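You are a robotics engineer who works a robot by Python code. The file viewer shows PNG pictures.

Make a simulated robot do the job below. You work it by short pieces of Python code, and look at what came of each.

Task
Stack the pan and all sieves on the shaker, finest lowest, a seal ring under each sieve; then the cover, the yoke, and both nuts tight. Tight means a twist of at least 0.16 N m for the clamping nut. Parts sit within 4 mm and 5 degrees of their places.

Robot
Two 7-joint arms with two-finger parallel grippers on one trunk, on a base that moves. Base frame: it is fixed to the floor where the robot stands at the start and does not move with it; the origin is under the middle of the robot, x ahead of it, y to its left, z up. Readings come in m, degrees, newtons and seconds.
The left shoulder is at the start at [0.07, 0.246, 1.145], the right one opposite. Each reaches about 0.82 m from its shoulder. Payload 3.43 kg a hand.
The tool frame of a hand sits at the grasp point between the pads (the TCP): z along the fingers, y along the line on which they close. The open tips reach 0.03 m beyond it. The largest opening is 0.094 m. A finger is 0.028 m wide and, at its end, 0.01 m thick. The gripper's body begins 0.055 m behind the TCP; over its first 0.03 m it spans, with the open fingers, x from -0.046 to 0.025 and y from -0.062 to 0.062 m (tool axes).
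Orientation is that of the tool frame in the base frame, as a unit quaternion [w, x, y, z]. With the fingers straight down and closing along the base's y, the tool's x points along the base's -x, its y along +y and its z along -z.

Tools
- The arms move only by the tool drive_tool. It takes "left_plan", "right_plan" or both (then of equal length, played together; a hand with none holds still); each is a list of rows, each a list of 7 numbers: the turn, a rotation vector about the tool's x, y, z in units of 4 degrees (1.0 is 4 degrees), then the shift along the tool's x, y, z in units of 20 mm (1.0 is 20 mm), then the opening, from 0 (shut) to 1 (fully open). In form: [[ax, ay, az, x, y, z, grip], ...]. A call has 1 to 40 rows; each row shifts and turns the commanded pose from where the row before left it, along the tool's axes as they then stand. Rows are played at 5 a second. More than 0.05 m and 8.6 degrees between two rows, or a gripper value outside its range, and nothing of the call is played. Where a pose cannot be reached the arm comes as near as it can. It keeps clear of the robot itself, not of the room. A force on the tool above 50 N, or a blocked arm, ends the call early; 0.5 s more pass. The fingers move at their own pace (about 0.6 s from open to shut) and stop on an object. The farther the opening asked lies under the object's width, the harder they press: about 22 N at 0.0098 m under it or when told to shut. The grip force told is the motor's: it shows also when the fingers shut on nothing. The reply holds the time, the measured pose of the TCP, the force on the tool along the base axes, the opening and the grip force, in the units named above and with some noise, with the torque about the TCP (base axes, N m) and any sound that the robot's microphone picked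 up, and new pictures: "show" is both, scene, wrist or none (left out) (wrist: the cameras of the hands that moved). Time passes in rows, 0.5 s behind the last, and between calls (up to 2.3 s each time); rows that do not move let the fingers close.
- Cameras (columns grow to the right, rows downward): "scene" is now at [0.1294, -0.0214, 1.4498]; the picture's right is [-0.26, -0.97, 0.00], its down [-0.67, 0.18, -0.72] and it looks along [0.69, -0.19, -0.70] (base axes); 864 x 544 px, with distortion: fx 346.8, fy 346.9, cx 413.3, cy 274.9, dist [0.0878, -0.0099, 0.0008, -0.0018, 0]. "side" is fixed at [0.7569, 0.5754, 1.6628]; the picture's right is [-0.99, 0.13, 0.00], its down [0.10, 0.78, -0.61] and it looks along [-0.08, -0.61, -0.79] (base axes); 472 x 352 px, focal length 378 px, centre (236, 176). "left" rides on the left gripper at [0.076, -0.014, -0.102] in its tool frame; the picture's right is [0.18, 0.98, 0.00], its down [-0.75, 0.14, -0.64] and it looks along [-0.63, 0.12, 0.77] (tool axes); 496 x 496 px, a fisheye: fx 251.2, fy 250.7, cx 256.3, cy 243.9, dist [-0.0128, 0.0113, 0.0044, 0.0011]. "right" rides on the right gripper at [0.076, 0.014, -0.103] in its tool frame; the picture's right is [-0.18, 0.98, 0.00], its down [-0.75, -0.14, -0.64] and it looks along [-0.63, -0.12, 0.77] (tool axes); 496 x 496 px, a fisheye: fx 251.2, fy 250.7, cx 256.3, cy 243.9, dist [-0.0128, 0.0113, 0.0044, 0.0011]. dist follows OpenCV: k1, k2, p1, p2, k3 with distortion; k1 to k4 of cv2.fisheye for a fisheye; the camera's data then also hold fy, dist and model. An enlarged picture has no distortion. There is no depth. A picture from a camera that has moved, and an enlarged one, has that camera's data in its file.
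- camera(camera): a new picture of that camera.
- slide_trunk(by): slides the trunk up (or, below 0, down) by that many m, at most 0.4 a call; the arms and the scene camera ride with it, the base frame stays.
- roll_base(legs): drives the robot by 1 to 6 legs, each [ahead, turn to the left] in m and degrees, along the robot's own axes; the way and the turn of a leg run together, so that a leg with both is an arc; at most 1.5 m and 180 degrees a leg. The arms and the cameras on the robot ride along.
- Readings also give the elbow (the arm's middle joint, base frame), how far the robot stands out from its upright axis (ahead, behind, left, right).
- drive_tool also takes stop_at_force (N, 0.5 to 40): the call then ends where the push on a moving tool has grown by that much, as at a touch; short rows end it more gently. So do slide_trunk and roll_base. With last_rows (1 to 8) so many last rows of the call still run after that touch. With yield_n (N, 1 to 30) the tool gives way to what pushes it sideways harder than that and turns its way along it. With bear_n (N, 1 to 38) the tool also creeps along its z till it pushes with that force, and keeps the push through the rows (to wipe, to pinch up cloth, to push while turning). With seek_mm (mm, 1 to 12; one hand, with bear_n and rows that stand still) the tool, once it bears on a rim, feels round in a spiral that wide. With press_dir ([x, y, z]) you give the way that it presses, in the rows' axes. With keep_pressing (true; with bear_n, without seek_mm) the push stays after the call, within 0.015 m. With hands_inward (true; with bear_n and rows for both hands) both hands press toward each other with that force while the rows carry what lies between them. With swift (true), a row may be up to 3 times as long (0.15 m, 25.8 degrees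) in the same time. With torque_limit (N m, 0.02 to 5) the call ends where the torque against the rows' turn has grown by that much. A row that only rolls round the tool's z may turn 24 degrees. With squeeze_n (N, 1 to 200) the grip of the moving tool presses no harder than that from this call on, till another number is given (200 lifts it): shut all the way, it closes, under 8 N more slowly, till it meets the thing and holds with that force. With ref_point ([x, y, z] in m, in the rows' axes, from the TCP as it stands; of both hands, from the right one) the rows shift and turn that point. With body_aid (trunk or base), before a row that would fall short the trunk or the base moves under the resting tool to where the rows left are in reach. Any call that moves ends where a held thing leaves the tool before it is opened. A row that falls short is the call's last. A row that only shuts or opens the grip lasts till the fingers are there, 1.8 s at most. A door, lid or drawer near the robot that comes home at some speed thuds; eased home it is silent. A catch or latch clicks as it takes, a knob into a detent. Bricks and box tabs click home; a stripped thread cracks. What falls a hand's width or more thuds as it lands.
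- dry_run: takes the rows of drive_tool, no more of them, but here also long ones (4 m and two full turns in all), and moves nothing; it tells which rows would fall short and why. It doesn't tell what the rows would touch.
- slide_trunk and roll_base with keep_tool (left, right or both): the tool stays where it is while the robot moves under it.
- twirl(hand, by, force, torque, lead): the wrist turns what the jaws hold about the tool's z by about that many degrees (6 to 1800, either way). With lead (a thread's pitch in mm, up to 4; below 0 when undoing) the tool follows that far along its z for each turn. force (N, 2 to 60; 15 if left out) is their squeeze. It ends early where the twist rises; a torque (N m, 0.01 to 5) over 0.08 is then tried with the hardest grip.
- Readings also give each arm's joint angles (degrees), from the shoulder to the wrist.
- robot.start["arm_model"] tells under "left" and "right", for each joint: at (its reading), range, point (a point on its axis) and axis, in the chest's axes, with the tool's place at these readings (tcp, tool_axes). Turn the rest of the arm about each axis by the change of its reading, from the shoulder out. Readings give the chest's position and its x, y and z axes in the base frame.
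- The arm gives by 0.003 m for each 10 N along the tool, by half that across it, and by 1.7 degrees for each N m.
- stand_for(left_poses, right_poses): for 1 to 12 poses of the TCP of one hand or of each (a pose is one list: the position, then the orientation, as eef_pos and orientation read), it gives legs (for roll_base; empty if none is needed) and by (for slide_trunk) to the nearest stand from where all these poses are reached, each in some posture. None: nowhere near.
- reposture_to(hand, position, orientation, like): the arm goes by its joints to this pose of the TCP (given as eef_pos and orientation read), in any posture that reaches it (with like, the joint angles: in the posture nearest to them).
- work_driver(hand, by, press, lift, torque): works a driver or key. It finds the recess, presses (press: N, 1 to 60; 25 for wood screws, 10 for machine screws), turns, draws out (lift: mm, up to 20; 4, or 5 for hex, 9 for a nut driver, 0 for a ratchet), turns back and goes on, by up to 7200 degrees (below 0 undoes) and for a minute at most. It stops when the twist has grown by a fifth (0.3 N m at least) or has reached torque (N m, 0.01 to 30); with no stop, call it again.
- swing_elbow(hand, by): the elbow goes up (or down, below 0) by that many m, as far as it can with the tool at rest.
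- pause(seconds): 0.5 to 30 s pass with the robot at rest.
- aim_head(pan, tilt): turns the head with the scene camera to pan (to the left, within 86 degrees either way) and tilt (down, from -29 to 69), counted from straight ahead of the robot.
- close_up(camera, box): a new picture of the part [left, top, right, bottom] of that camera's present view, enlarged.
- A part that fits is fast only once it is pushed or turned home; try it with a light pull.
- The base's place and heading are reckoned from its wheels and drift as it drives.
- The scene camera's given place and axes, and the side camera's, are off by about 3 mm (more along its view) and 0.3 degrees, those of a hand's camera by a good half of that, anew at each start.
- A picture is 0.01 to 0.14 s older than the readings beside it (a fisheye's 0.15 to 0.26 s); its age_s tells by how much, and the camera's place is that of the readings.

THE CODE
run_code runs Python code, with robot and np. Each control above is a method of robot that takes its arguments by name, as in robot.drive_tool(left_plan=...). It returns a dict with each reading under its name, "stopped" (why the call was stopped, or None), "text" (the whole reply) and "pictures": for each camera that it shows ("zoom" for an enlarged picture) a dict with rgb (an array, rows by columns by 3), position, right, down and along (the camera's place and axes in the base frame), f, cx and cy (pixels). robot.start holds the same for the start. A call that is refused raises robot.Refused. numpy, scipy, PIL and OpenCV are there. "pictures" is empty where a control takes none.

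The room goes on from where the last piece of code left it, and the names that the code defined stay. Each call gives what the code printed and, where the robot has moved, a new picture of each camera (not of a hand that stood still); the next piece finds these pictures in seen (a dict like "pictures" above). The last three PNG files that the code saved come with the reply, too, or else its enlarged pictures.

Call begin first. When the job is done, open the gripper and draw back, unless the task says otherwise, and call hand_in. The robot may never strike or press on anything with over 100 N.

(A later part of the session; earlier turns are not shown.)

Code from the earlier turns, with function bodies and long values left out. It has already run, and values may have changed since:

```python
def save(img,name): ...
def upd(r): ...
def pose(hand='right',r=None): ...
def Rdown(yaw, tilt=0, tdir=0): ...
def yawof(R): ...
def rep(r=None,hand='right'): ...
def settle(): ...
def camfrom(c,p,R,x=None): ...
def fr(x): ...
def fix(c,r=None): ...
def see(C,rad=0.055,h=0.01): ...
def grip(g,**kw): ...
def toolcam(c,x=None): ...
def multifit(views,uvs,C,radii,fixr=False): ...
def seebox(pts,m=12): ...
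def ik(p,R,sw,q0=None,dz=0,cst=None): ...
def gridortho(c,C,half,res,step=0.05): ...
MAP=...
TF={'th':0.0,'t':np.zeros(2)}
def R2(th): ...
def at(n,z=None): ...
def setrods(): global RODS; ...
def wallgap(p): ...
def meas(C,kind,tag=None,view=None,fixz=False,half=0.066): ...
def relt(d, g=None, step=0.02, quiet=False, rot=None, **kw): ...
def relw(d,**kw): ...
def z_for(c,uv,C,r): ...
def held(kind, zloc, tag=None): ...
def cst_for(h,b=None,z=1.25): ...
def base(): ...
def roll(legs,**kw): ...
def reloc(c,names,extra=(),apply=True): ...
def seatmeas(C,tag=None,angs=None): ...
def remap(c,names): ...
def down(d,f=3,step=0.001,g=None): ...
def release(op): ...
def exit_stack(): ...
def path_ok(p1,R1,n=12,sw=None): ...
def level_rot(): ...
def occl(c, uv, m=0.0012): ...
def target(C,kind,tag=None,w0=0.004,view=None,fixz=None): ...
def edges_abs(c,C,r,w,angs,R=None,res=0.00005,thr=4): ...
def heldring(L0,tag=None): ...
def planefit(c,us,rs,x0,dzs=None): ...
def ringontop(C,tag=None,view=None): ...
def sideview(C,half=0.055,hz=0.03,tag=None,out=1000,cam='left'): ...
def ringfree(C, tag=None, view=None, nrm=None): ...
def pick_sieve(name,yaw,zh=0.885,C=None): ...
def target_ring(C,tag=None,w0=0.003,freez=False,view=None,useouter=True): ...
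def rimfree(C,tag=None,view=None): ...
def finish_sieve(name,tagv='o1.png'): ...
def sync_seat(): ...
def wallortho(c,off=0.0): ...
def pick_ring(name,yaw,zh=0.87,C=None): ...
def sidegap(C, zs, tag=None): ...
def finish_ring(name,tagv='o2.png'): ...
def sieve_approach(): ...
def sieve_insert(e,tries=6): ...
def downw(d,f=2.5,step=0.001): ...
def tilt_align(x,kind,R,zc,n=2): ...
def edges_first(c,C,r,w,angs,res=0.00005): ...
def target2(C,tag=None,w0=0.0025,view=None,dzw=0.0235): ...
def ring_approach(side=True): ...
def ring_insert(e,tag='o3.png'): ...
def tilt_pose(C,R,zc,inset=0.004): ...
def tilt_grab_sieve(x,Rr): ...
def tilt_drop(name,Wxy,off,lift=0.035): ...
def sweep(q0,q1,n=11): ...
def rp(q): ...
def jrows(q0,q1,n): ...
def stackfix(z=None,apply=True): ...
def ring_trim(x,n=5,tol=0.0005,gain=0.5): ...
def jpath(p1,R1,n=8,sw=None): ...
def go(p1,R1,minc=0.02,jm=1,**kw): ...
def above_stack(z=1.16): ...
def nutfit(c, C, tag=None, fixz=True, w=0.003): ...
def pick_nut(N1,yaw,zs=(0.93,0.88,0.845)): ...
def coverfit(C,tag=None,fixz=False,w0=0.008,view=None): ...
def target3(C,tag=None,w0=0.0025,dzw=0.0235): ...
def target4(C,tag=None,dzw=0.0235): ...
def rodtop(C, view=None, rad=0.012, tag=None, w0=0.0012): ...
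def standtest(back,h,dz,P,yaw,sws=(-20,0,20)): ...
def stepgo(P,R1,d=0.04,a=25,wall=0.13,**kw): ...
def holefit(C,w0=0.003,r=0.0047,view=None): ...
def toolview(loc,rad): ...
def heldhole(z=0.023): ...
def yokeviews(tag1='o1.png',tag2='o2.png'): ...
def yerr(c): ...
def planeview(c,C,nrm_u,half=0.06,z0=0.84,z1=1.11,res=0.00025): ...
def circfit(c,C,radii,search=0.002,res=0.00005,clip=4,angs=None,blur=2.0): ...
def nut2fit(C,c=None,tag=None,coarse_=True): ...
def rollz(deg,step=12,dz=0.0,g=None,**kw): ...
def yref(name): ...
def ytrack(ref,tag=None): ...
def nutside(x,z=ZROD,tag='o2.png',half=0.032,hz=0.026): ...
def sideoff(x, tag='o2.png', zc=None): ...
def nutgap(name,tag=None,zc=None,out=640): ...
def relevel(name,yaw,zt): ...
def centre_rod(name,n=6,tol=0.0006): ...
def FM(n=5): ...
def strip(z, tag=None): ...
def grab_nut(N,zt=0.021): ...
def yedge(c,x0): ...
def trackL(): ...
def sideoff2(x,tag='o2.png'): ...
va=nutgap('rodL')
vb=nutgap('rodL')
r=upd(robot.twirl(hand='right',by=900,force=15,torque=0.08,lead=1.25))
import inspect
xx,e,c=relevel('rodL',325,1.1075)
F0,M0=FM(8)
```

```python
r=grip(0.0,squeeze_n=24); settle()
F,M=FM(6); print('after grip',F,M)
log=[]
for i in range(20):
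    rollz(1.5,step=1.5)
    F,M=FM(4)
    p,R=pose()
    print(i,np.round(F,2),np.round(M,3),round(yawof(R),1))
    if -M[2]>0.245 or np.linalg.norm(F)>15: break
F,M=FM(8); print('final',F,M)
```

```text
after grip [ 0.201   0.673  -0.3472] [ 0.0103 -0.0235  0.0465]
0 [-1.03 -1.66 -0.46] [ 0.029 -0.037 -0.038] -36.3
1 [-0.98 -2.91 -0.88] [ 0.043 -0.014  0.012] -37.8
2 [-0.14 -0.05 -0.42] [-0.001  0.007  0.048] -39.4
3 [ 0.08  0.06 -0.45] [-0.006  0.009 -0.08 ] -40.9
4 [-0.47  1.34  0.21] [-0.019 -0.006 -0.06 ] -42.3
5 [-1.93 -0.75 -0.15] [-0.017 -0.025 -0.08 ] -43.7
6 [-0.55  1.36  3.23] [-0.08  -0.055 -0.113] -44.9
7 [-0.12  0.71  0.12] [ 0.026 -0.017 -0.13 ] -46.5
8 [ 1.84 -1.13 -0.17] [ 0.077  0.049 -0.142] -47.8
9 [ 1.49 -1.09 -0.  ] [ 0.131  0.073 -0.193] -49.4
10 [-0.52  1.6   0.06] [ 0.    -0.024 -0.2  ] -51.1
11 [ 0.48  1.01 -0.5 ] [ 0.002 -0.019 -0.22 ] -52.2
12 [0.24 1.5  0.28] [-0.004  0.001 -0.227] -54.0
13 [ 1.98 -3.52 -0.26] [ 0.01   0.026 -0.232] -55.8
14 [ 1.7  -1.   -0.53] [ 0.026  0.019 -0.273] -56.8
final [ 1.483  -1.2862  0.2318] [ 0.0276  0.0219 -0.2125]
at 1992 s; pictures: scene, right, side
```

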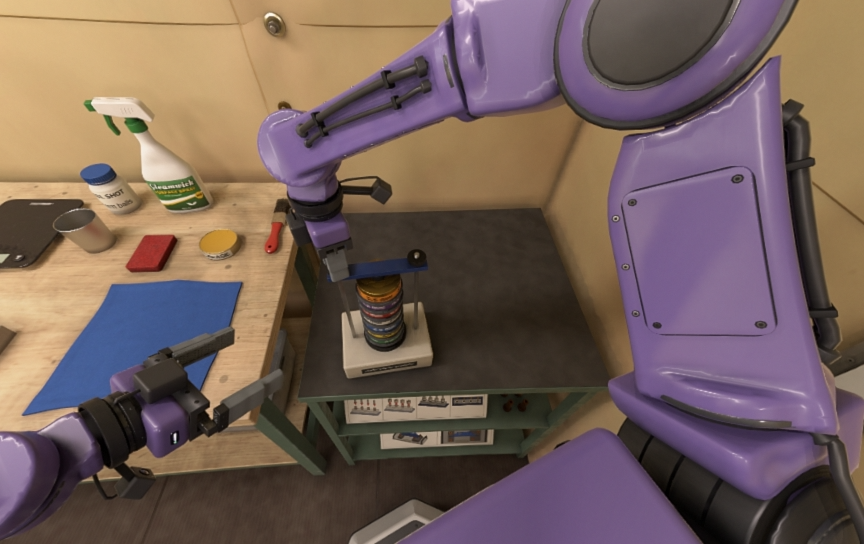

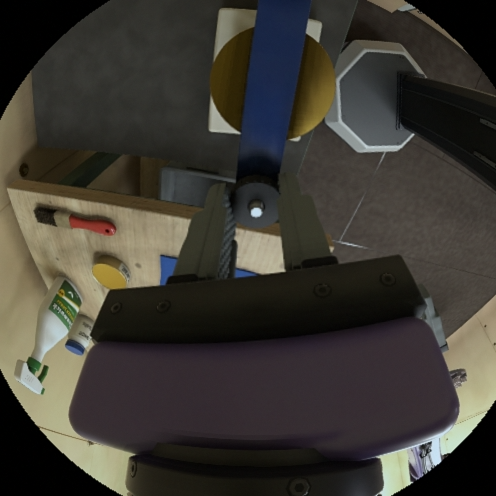

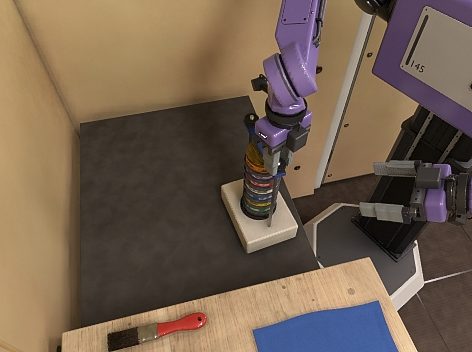

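```python
F,M=FM(14); print('mean',F,M)
if -M[2]<0.22:
    rollz(1.5,step=1.5)
    F,M=FM(12); print('mean2',F,M)
out=nutgap('rodL','o2.png')
print(out if not isinstance(out,dict) else list(out.keys()))
```

```text
mean [ 1.4833 -1.5826  0.0602] [ 0.0295  0.0264 -0.1593]
mean2 [ 1.2101 -1.5066  0.019 ] [ 0.0237  0.0221 -0.235 ]
['position', 'right', 'down', 'along', 'f', 'cx', 'cy', 'rgb']
at 2006 s; pictures: scene, side, o2.png
```

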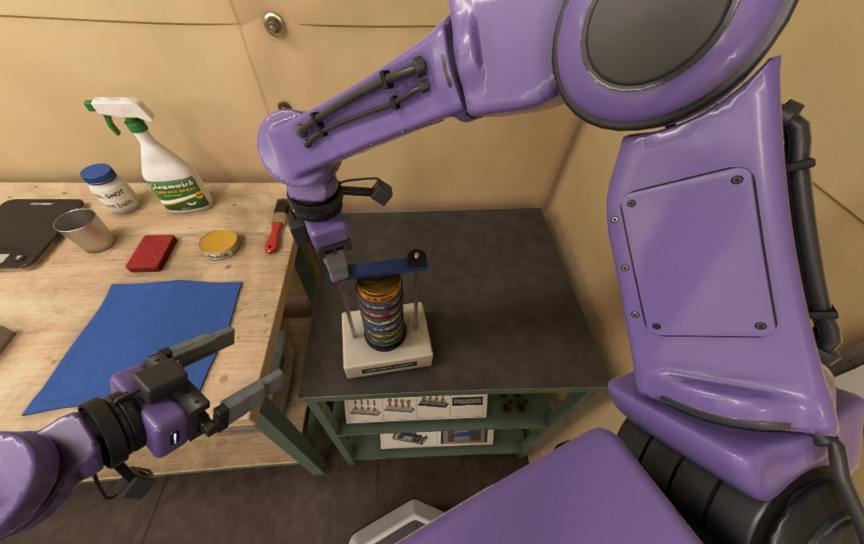

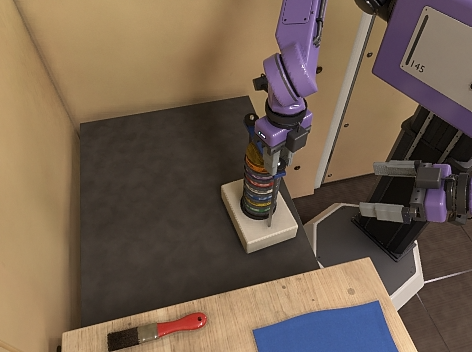

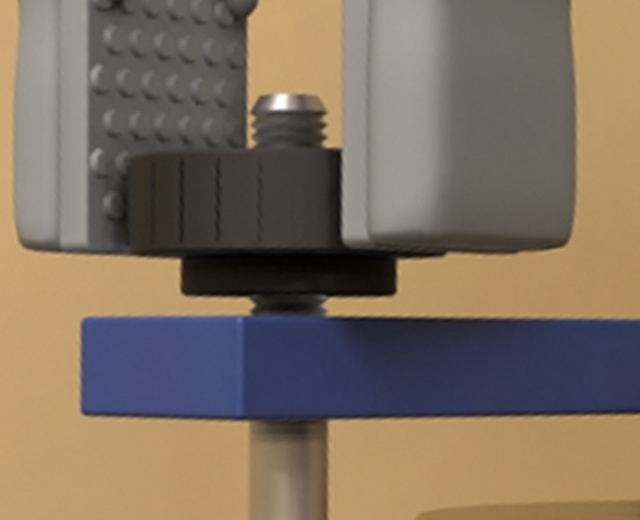

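```python
for k in range(3):
    F,M=FM(10); p,R=pose(); print(np.round(F,2),np.round(M,3),round(yawof(R),2))
def nutshot(tag):
    r=robot.close_up(camera='right',box=[222,176,290,244])
    im=r['pictures']['zoom']['rgb']
    from PIL import Image
    Image.fromarray(im).save(tag)
    return im
imA=nutshot('o1.png')
```

```text
[ 1.32 -1.48 -0.17] [ 0.025  0.029 -0.157] -58.92
[ 1.52 -1.48  0.11] [ 0.039  0.042 -0.104] -58.92
[ 1.46 -1.22  0.3 ] [ 0.049  0.035 -0.087] -58.82
at 2021 s; pictures: scene, side, o1.png
```

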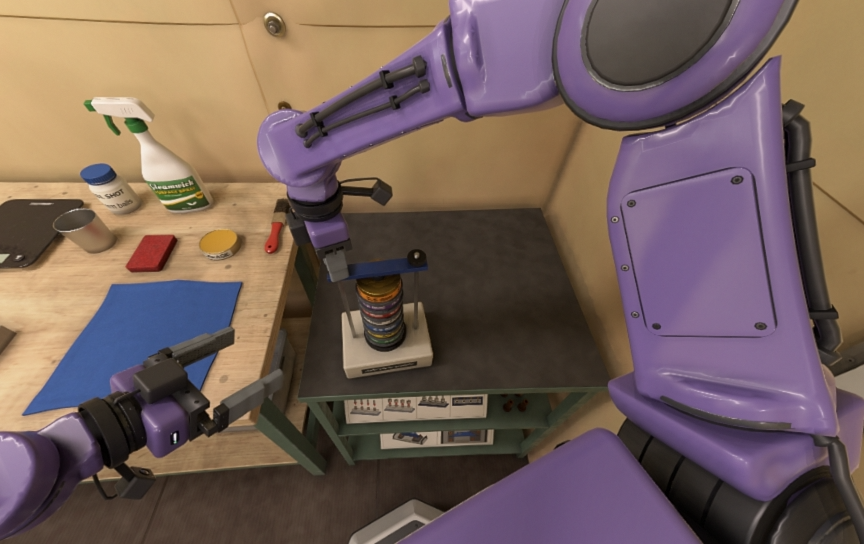

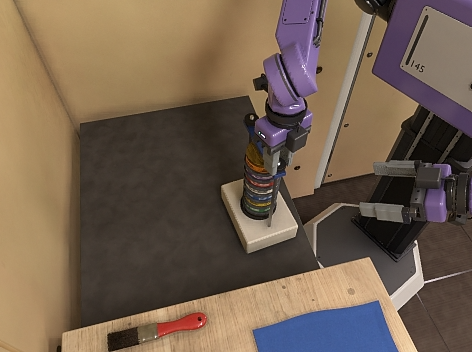

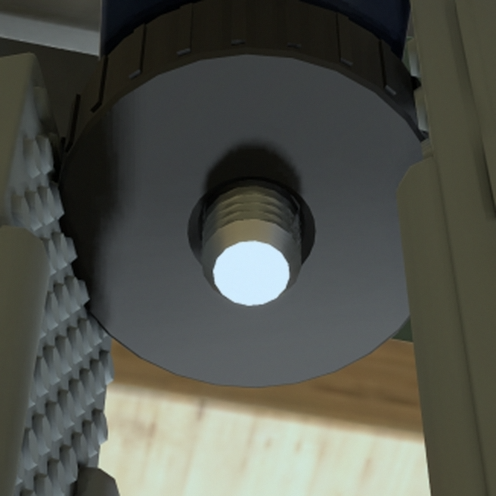

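```python
for i in range(4):
    rollz(1.2,step=1.2)
    F,M=FM(4); p,R=pose()
    print(i,np.round(F,2),np.round(M,3),round(yawof(R),2))
    if -M[2]>0.27: break
imB=nutshot('o2.png')
from PIL import Image
Image.fromarray(np.vstack([imA[:160],imB[:160]])).resize((992,640)).save('o3.png')
```

```text
0 [ 1.57 -0.9   2.75] [ 0.041  0.03  -0.255] -59.49
1 [ 1.3  -1.45 -0.33] [ 0.035  0.026 -0.282] -60.93
at 2026 s; pictures: scene, side, o2.png, o3.png
```

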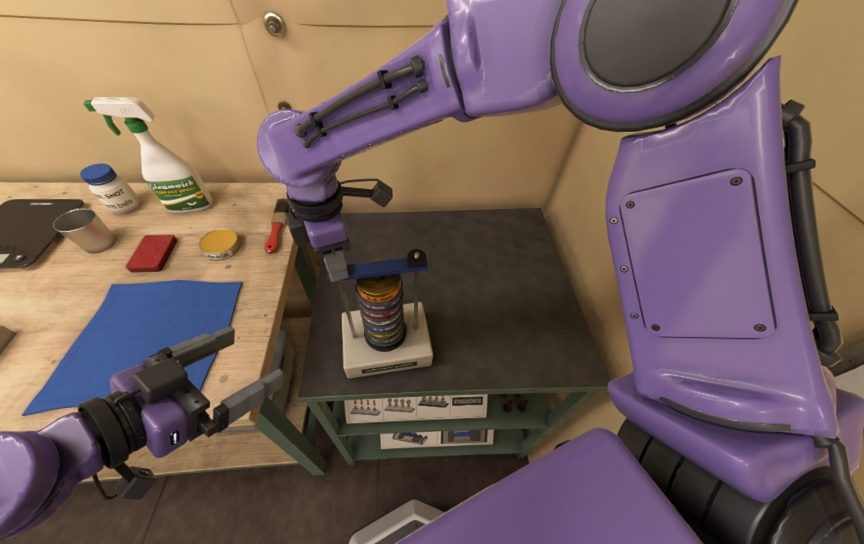

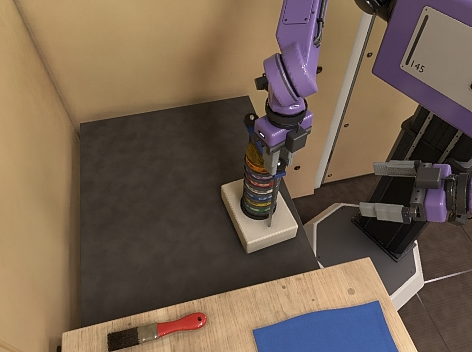

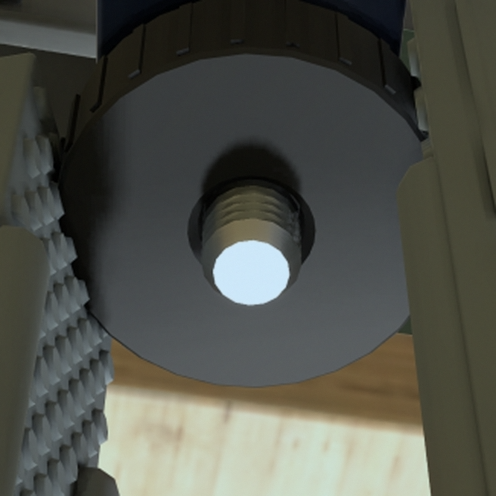

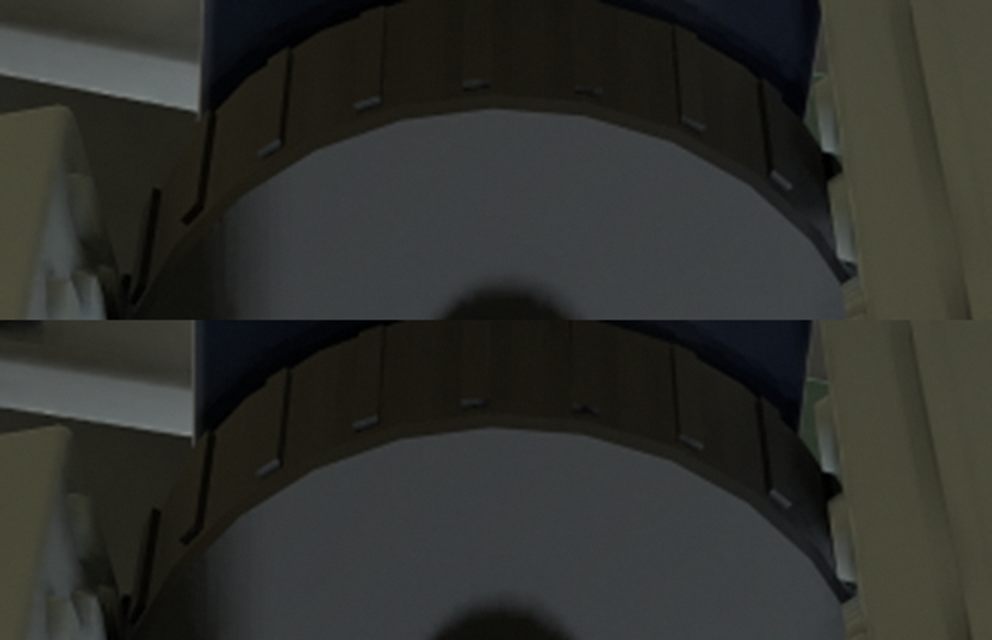

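```python
release(0.046)
r=relt([0,0,-0.06],step=0.01,stop_at_force=4)
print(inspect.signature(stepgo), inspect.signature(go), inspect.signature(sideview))
print(rodR, rodL)
```

```text
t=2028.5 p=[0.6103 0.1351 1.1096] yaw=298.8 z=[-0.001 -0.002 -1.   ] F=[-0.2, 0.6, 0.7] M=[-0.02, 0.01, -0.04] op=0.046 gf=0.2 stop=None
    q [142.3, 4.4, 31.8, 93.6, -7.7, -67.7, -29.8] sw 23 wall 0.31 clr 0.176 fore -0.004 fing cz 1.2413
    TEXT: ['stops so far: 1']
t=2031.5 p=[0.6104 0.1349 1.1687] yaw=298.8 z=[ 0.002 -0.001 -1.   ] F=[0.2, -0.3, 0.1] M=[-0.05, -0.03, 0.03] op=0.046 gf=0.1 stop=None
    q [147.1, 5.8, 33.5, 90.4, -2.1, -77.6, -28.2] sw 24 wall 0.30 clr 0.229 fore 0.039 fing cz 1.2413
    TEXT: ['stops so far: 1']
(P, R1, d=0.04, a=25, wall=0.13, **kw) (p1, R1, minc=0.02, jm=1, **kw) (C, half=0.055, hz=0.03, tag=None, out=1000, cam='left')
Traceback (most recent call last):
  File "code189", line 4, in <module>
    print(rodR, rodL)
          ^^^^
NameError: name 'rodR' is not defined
at 2031 s; pictures: scene, right, side
```

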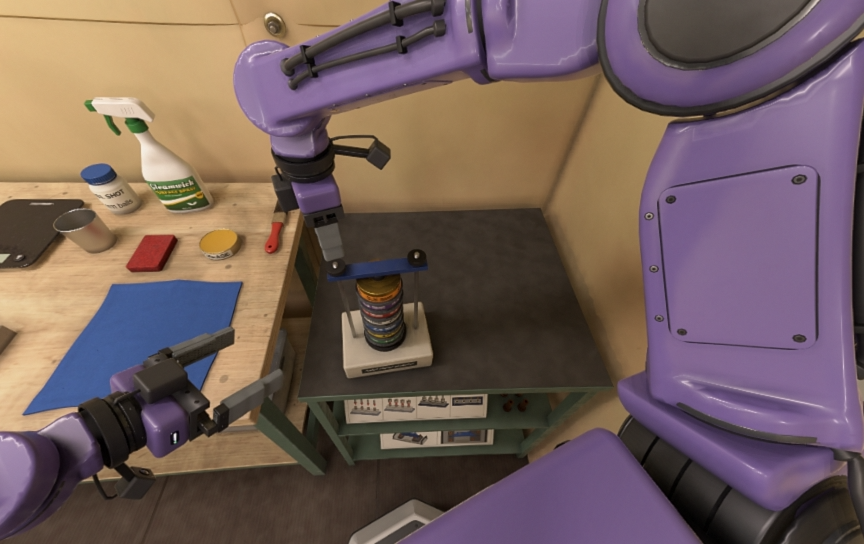

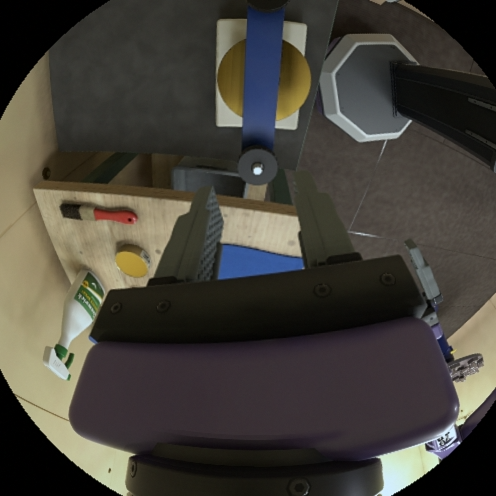

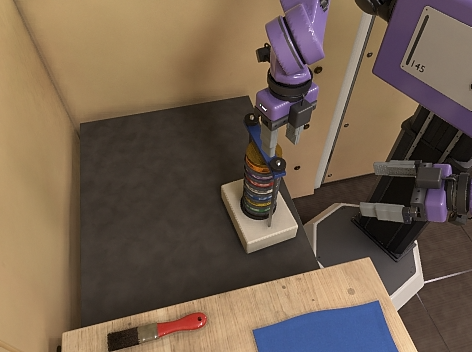

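```python
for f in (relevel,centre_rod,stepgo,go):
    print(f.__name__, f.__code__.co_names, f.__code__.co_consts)
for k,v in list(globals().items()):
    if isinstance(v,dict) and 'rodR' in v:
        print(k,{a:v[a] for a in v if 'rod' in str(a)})
print([ (j['range']) for j in robot.start['arm_model']['right']['joints']] if 'joints' in robot.start['arm_model']['right'] else robot.start['arm_model']['right'])
```

```text
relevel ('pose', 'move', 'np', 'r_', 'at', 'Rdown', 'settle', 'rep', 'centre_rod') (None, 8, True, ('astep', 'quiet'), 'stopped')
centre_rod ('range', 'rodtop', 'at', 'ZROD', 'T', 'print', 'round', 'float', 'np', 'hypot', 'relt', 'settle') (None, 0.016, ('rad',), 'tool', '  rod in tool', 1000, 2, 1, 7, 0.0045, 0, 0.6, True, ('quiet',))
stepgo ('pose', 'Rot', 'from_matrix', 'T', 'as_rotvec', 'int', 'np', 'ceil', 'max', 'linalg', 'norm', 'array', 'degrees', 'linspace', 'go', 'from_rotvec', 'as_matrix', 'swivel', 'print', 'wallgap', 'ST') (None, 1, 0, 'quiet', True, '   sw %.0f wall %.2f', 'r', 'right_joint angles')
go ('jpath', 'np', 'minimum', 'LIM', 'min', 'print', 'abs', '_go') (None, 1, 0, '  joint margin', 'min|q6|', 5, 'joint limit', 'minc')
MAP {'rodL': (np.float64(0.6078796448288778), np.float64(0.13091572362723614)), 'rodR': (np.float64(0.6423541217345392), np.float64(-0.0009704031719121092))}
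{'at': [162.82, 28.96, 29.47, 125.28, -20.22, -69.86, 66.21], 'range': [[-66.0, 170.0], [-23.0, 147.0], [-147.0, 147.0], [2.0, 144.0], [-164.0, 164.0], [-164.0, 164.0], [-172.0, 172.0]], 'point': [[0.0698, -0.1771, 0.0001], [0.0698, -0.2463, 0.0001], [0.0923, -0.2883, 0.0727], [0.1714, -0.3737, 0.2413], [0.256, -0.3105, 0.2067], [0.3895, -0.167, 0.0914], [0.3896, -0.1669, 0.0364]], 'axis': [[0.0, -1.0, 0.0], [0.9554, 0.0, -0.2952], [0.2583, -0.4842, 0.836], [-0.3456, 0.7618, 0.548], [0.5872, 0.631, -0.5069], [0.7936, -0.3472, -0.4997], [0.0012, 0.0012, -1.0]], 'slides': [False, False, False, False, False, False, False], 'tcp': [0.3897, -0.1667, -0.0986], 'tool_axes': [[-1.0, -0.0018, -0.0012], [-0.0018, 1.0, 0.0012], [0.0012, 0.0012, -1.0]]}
at 2031 s; pictures: none, as the robot has not moved
```

```python
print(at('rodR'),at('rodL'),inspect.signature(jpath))
for yaw in (300,325):
  for z in (1.15,1.108):
    try:
        Q=jpath(np.r_[at('rodR')[:2],z],Rdown(yaw))
        print(yaw,z,np.round(np.array(Q)[-1],1))
    except Exception as ex: print('err',ex)
```

```text
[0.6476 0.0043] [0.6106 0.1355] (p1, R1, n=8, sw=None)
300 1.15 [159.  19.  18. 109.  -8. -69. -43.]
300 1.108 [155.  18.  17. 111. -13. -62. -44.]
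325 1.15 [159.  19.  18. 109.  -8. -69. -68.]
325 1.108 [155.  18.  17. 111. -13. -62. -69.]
at 2031 s; pictures: none, as the robot has not moved
```

```python
p,R=pose()
stepgo(np.r_[at('rodR')[:2],1.145],Rdown(325),d=0.035)
r=settle(); rep(r) if r is not None else None
print(pose()[0])
```

```text
joint margin [ 20.  30. 113.  48. 159.  87. 135.] min|q6| 75.0
  path (0.036, 0.227, 0.249)
   sw 26 wall 0.27 [149.0, 11.5, 32.3, 96.5, -6.6, -75.6, -35.3]
  joint margin [ 18.  35. 115.  43. 156.  89. 127.] min|q6| 73.0
  path (0.037, 0.216, 0.219)
   sw 29 wall 0.24 [150.6, 17.1, 30.9, 101.3, -11.0, -74.7, -42.4]
  joint margin [ 16.  41. 117.  38. 152.  90. 119.] min|q6| 73.0
  path (0.025, 0.209, 0.189)
   sw 35 wall 0.21 [151.2, 23.7, 29.6, 104.6, -16.1, -75.4, -48.8]
  joint margin [ 15.  48. 118.  35. 146.  89. 114.] min|q6| 74.0
  path (0.015, 0.204, 0.154)
Traceback (most recent call last):
  File "code192", line 2, in <module>
    stepgo(np.r_[at('rodR')[:2],1.145],Rdown(325),d=0.035)
    ~~~~~~^^^^^^^^^^^^^^^^^^^^^^^^^^^^^^^^^^^^^^^^^^^^^^^^
  File "code147", line 6, in stepgo
    go(p0+(np.array(P)-p0)*s,R0@Rot.from_rotvec(rv*s).as_matrix(),quiet=True,**kw)
    ~~^^^^^^^^^^^^^^^^^^^^^^^^^^^^^^^^^^^^^^^^^^^^^^^^^^^^^^^^^^^^^^^^^^^^^^^^^^^^
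  File "code112", line 19, in go
    return _go(p1,R1,minc=minc,**kw)
  File "code39", line 19, in go
    assert ok!='out of reach' and ok[0]>=minc and ok[1]>=minc-0.005 and ok[2]>0.11, 'too close'
           ^^^^^^^^^^^^^^^^^^^^^^^^^^^^^^^^^^^^^^^^^^^^^^^^^^^^^^^^^^^^^^^^^^^^^^^
AssertionError: too close
at 2034 s; pictures: scene, right, side
```

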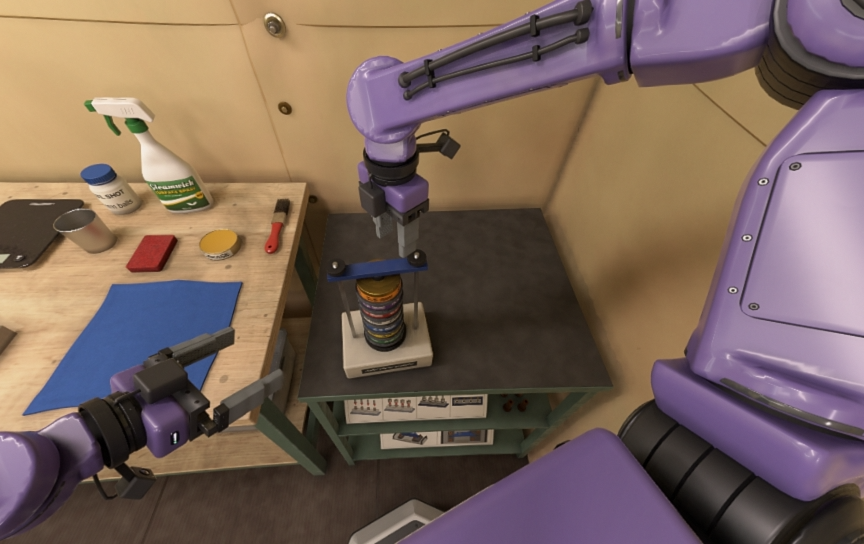

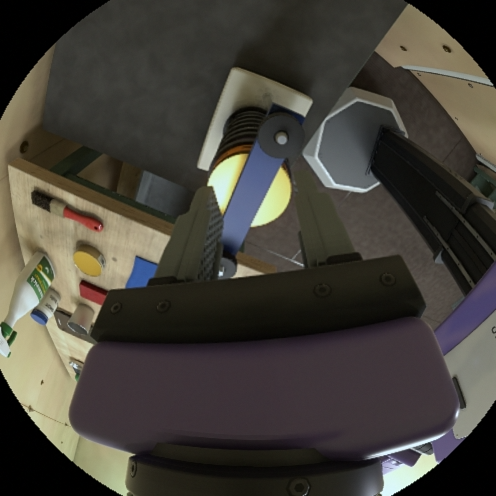

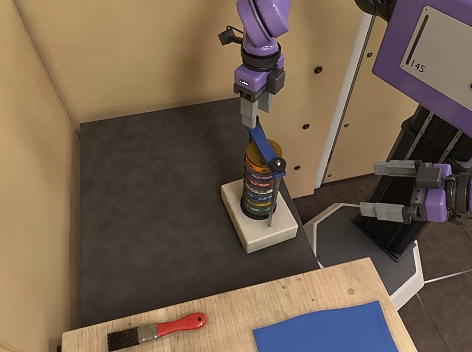

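```python
r=robot.swing_elbow(hand='right',by=0.02); rep(r)
stepgo(np.r_[at('rodR')[:2],1.145],Rdown(325),d=0.035,minc=0.01)
r=settle(); rep(r) if r is not None else None
xx,e,c=centre_rod('rodR')
print(xx,e, pose()[0])
```

```text
t=2035.5 p=[0.6422 0.0387 1.1502] yaw=318.4 z=[ 0. -0. -1.] F=[0.6, -0.2, 0.0] M=[0.0, 0.05, 0.0] op=0.046 gf=0.0 stop=None
    q [154.7, 17.0, 23.6, 104.6, -8.8, -71.0, -56.4] sw 24 wall 0.24 clr 0.214 fore 0.023 fing cz 1.2417
    TEXT: ['stops so far: 1']
  joint margin [ 17.  47. 117.  37. 146.  88. 119.] min|q6| 75.0
  path (0.018, 0.205, 0.166)
   sw 27 wall 0.22 [155.7, 19.9, 22.4, 106.8, -11.3, -70.7, -60.0]
  joint margin [ 12.  43. 125.  35. 153.  94. 107.] min|q6| 69.0
  path (0.015, 0.208, 0.173)
   sw 29 wall 0.20 [157.1, 22.7, 21.1, 109.3, -13.7, -70.4, -63.3]
t=2037.6 p=[0.6469 0.0035 1.1455] yaw=325.0 z=[-0.001 -0.002 -1.   ] F=[0.0, -0.1, -0.5] M=[0.04, -0.01, 0.0] op=0.046 gf=0.0 stop=None
    q [157.1, 22.7, 21.1, 109.3, -13.7, -70.4, -63.2] sw 30 wall 0.20 clr 0.21 fore 0.015 fing cz 1.2417
    TEXT: ['stops so far: 1']
  rod in tool [-0.54 -1.02 52.09] 12.0
  rod in tool [ 0.91  0.11 50.83] 12.0
  rod in tool [ 0.75 -0.82 52.03] 12.0
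  rod in tool [ 1.26  0.02 53.21] 11.9
  rod in tool [ 0.58  0.77 53.16] 12.0
  rod in tool [-0.2   0.16 53.07] 12.0
[0.647  0.0047 1.093 ] [-0.0002  0.0002  0.0531] [0.6476 0.0043 1.1461]
at 2043 s; pictures: scene, right, side, 2398_zoom.png, 2401_zoom.png, 2404_zoom.png
```

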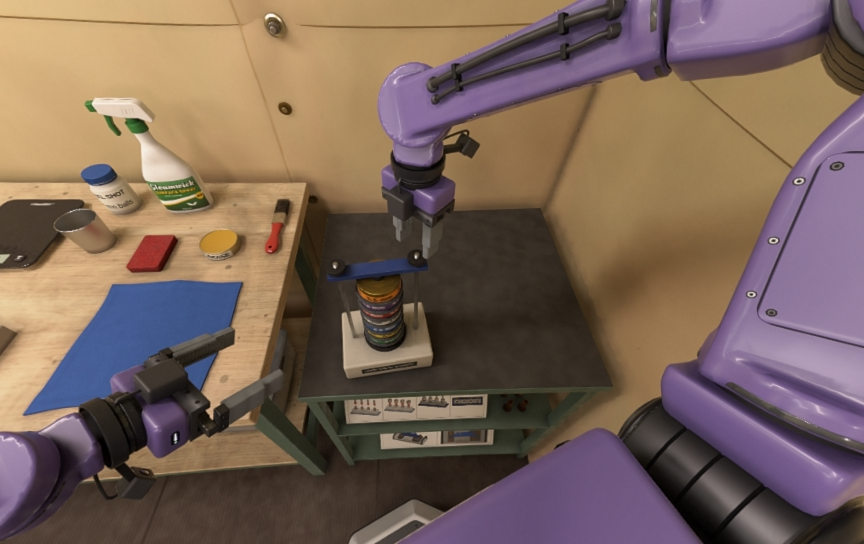

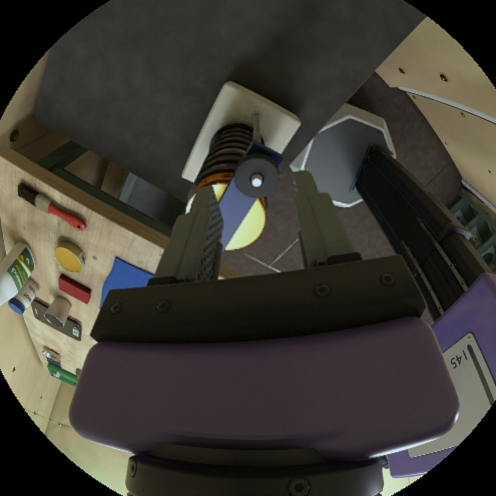

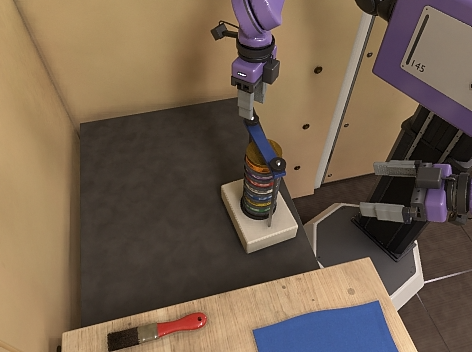

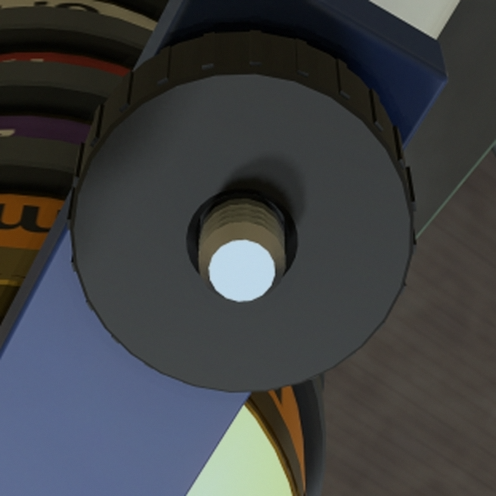

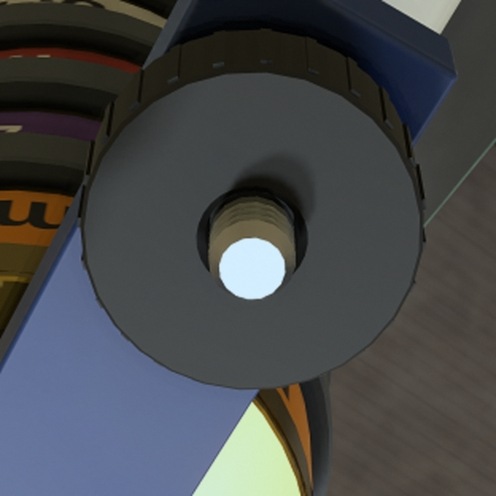

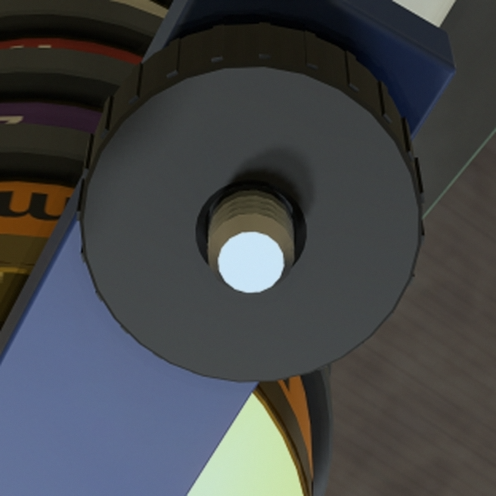

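```python
p,R=pose()
r=relt([0,0,p[2]-1.1082],step=0.008,stop_at_force=4)
assert r is None or r.get('stopped') is None
settle()
xx,e,c=centre_rod('rodR')
print(e,pose()[0])
grip(0.0,squeeze_n=24); settle()
F,M=FM(5); print('after grip',np.round(F,2),np.round(M,3))
for i in range(10):
    rollz(1.2,step=1.2)
    F,M=FM(4); p,R=pose()
    print(i,np.round(F,2),np.round(M,3),round(yawof(R),2))
    if -M[2]>0.25 or np.linalg.norm(F)>12: break
out=nutgap('rodR','o2.png')
```

```text
t=2045.7 p=[0.647  0.0035 1.1071] yaw=325.0 z=[-0.001 -0.002 -1.   ] F=[0.4, 0.2, -0.6] M=[-0.01, -0.01, 0.03] op=0.046 gf=0.0 stop=None
    q [153.2, 21.9, 20.1, 110.7, -17.9, -63.9, -64.1] sw 29 wall 0.21 clr 0.178 fore -0.004 fing cz 1.2422
    TEXT: ['stops so far: 1']
  rod in tool [ 0.01  0.41 14.9 ] 12.0
[0.     0.0004 0.0149] [0.6472 0.0036 1.107 ]
after grip [-0.06  0.61 -0.18] [-0.024  0.004 -0.028]
0 [ 2.04 -1.54 -0.62] [ 0.013  0.022 -0.265] -35.38
at 2053 s; pictures: scene, right, side, o2.png
```

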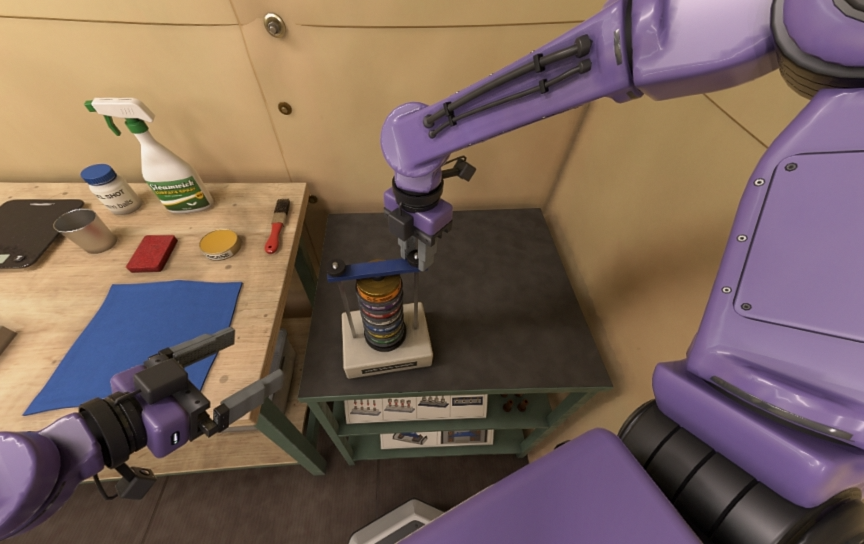

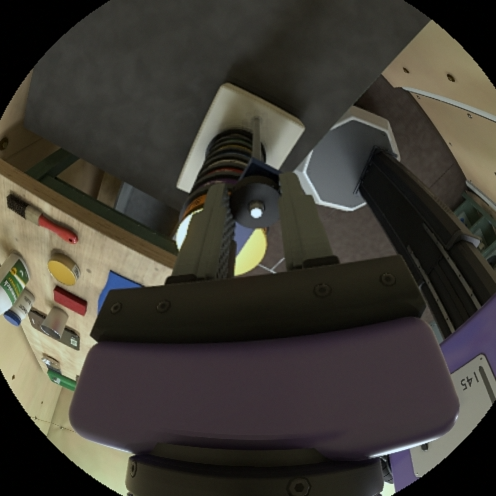

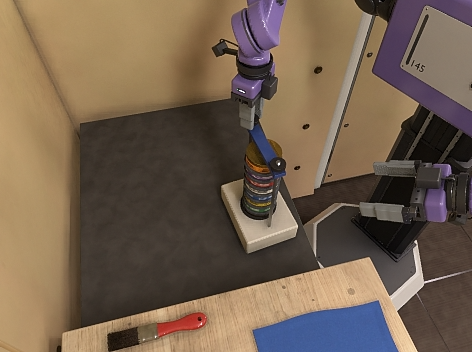

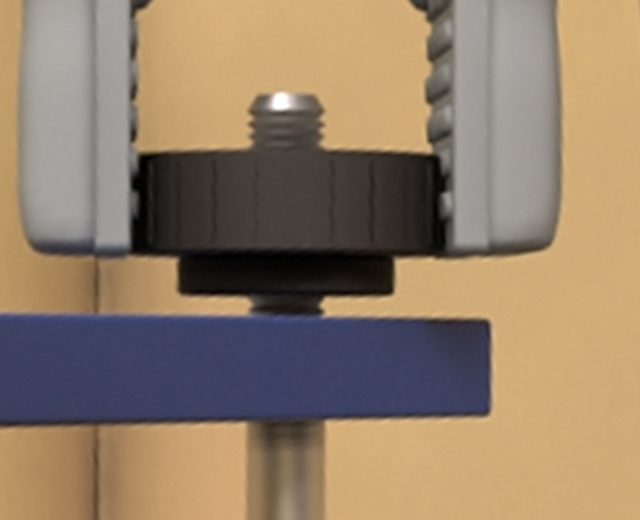

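```python
release(0.046)
r=relt([0,0,-0.045],step=0.01,stop_at_force=4)
for P,yw in (((0.72,0.02,1.16),290),((0.78,0.02,1.16),255)):
    print(P, np.round(np.array(jpath(np.array(P),Rdown(yw)))[-1],1))
stepgo(np.array([0.72,0.02,1.16]),Rdown(290),d=0.035,minc=0.01)
stepgo(np.array([0.78,0.02,1.16]),Rdown(255),d=0.035,minc=0.01)
r=settle(); rep(r) if r is not None else None
```

```text
t=2053.9 p=[0.6458 0.0043 1.1089] yaw=324.0 z=[ 0.001 -0.003 -1.   ] F=[0.7, 0.0, 0.4] M=[0.0, 0.0, 0.0] op=0.0463 gf=0.0 stop=None
    q [153.4, 21.6, 20.0, 110.9, -17.7, -63.6, -63.3] sw 28 wall 0.21 clr 0.178 fore -0.004 fing cz 1.2416
    TEXT: ['stops so far: 1']
t=2056.4 p=[0.646  0.0056 1.1536] yaw=324.0 z=[ 0.001 -0.003 -1.   ] F=[-0.7, 0.3, -0.8] M=[-0.01, -0.01, -0.02] op=0.0463 gf=0.1 stop=None
    q [158.0, 22.1, 21.2, 108.8, -12.1, -71.6, -62.4] sw 28 wall 0.20 clr 0.217 fore 0.024 fing cz 1.2416
    TEXT: ['stops so far: 1']
(0.72, 0.02, 1.16) [148.  20.  20.  91.  -8. -78. -35.]
(0.78, 0.02, 1.16) [139.  19.  20.  75.  -4. -84.  -5.]
  joint margin [ 12.  44. 126.  36. 153.  91. 110.] min|q6| 72.0
  path (0.024, 0.214, 0.17)
   sw 24 wall 0.22 [155.5, 19.3, 18.8, 103.2, -8.6, -72.1, -56.1]
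  joint margin [ 15.  41. 129.  42. 157.  90. 116.] min|q6| 72.0
  path (0.023, 0.213, 0.187)
   sw 22 wall 0.23 [153.4, 16.4, 16.6, 97.3, -4.1, -73.7, -48.7]
  joint margin [ 17.  39. 130.  47. 160.  88. 125.] min|q6| 74.0
  path (0.029, 0.217, 0.2)
   sw 20 wall 0.25 [150.0, 13.5, 14.5, 90.6, -0.2, -75.1, -41.5]
  joint margin [ 20.  37. 132.  54. 163.  86. 133.] min|q6| 75.0
  path (0.033, 0.221, 0.217)
   sw 15 wall 0.27 [146.3, 10.8, 10.5, 83.0, 5.6, -77.3, -29.5]
  joint margin [ 24.  34. 137.  62. 157.  83. 145.] min|q6| 77.0
  path (0.051, 0.225, 0.236)
   sw 10 wall 0.29 [142.1, 8.0, 6.7, 75.6, 11.1, -79.4, -16.1]
t=2062.8 p=[0.7796 0.0219 1.158 ] yaw=255.1 z=[ 0.006 -0.001 -1.   ] F=[0.2, -0.1, -0.4] M=[0.0, 0.0, 0.0] op=0.0463 gf=0.1 stop=None
    q [142.1, 8.0, 6.7, 75.6, 11.1, -79.3, -16.2] sw 10 wall 0.29 clr 0.229 fore 0.074 fing cz 1.2416
    TEXT: ['stops so far: 1']
at 2063 s; pictures: scene, right, side
```

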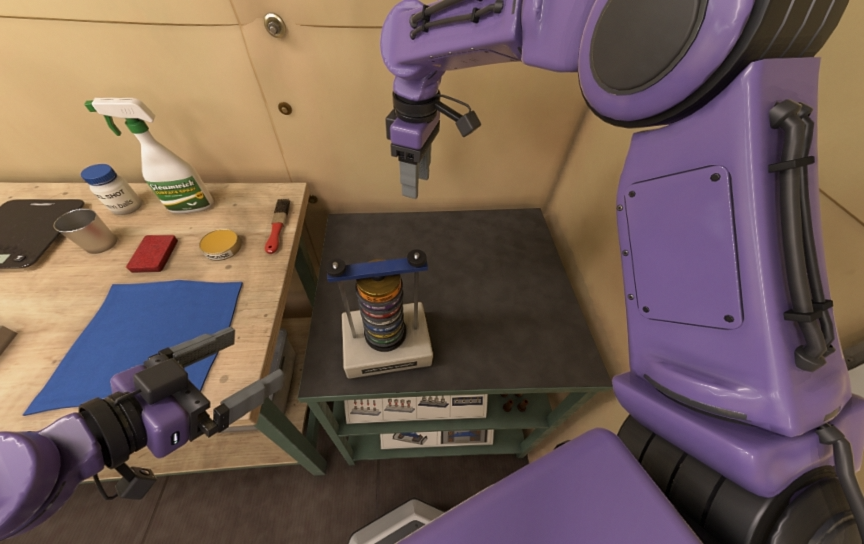

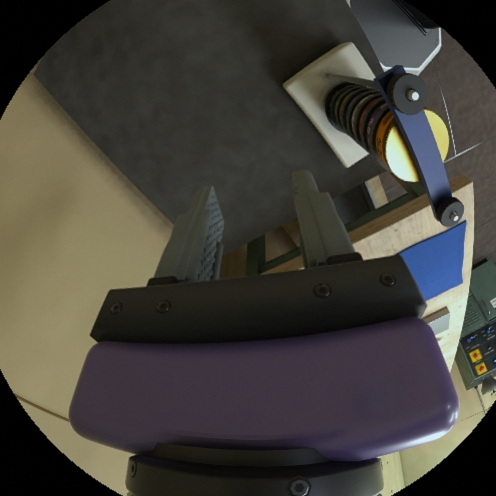

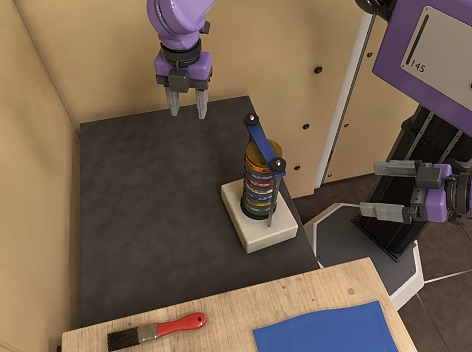

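```python
stepgo(np.array([0.82,-0.06,1.16]),Rdown(225),d=0.035,minc=0.01)
r=robot.drive_tool(right_plan=[[0,0,0,0,0,0,1.0]]*3); rep(r)
mid=(at('rodR')[:2]+at('rodL')[:2])/2
out=sideview(np.r_[mid,0.975],half=0.095,hz=0.135,out=760,tag='o1.png')
print({k:r[k] for k in r if 'left' in k and k!='pictures'})
```

```text
joint margin [ 28.  31. 141.  69. 152.  84. 157.] min|q6| 79.0
  path (0.074, 0.228, 0.244)
   sw 9 wall 0.28 [142.9, 9.0, 2.9, 75.9, 12.6, -79.1, -10.3]
  joint margin [ 27.  32. 145.  68. 151.  84. 163.] min|q6| 79.0
  path (0.085, 0.235, 0.236)
   sw 8 wall 0.27 [142.4, 10.3, -0.9, 75.1, 14.4, -79.4, -4.5]
  joint margin [ 27.  34. 144.  69. 150.  84. 169.] min|q6| 79.0
  path (0.102, 0.241, 0.225)
   sw 5 wall 0.27 [142.8, 11.4, -4.4, 73.9, 16.3, -80.5, 1.5]
t=2066.9 p=[ 0.8211 -0.0599  1.1619] yaw=224.9 z=[-0.001  0.002 -1.   ] F=[-0.5, 0.7, -0.5] M=[0.0, 0.0, 0.01] op=0.0939 gf=0.0 stop=None
    q [142.7, 11.4, -4.5, 73.7, 16.3, -80.6, 1.6] sw 6 wall 0.26 clr 0.257 fore 0.125 fing cz 1.2421
    TEXT: ['stops so far: 1']
{'left_eef_pos': [0.4251, 0.2182, 1.0927], 'left_orientation': [0.505, 0.227, 0.819, -0.149], 'left_contact_force': [0.6, -0.8, -0.3], 'left_mean force': [-0.01, 0.08, 0.08], 'left_moment': [0.0, 0.03, 0.02], 'left_opening': 0.0939, 'left_gripper_force': 0.1, 'left_joint angles': [143.5, 64.7, 20.1, 143.8, -20.7, 3.7, -71.7], 'left_elbow': [0.022, 0.4562, 1.3315], 'trunk travel left (down, up)': [-0.822, 0.018]}
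at 2067 s; pictures: scene, right, side, o1.png
```

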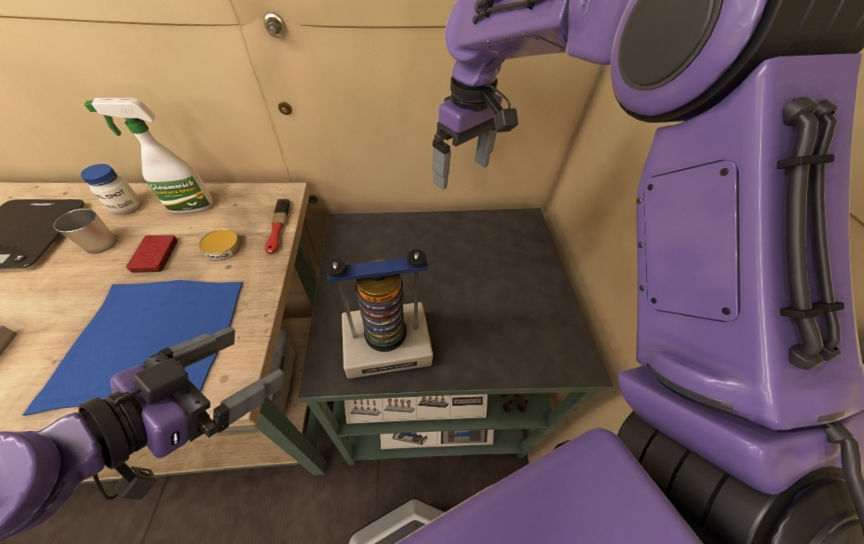

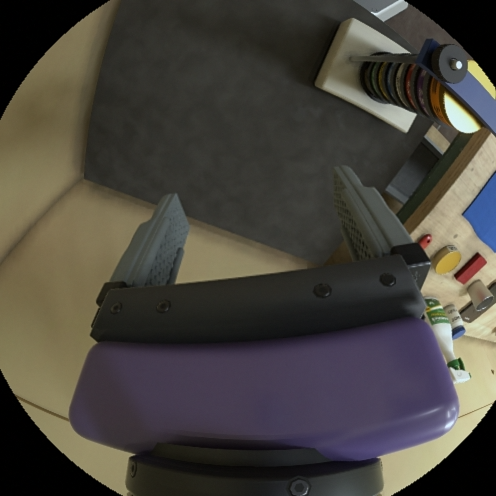

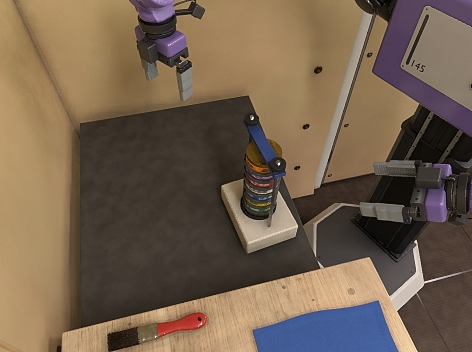

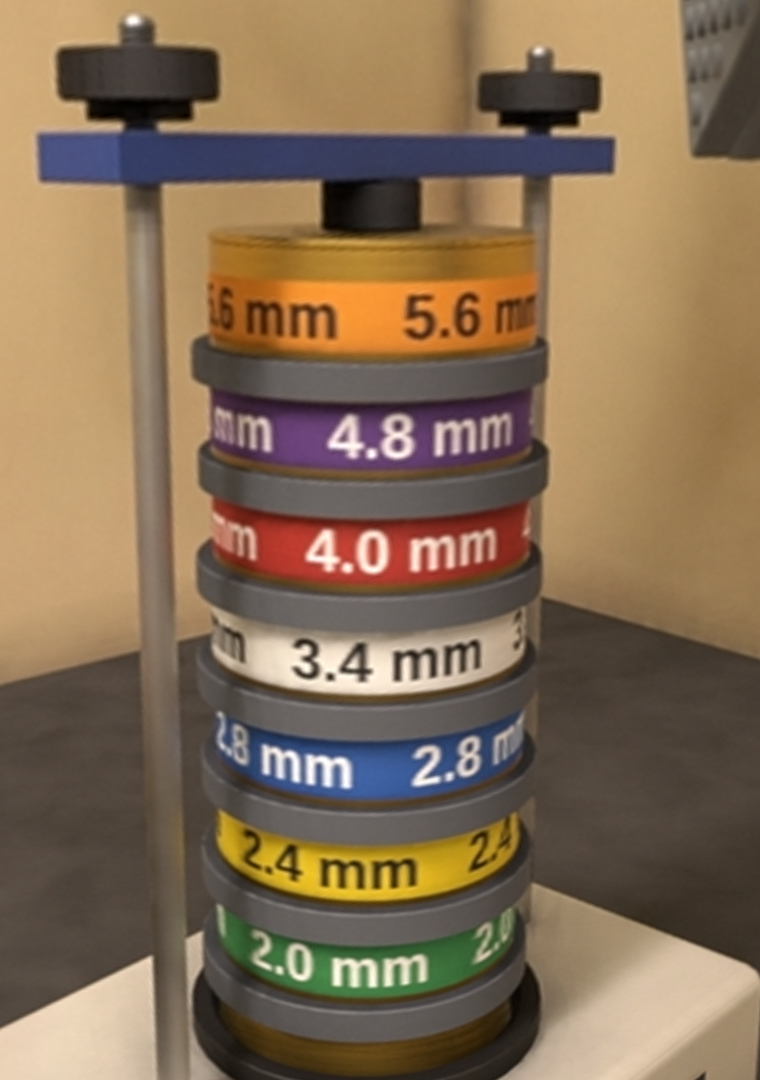

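Request:
hand_in()

```text
Handed in.
```

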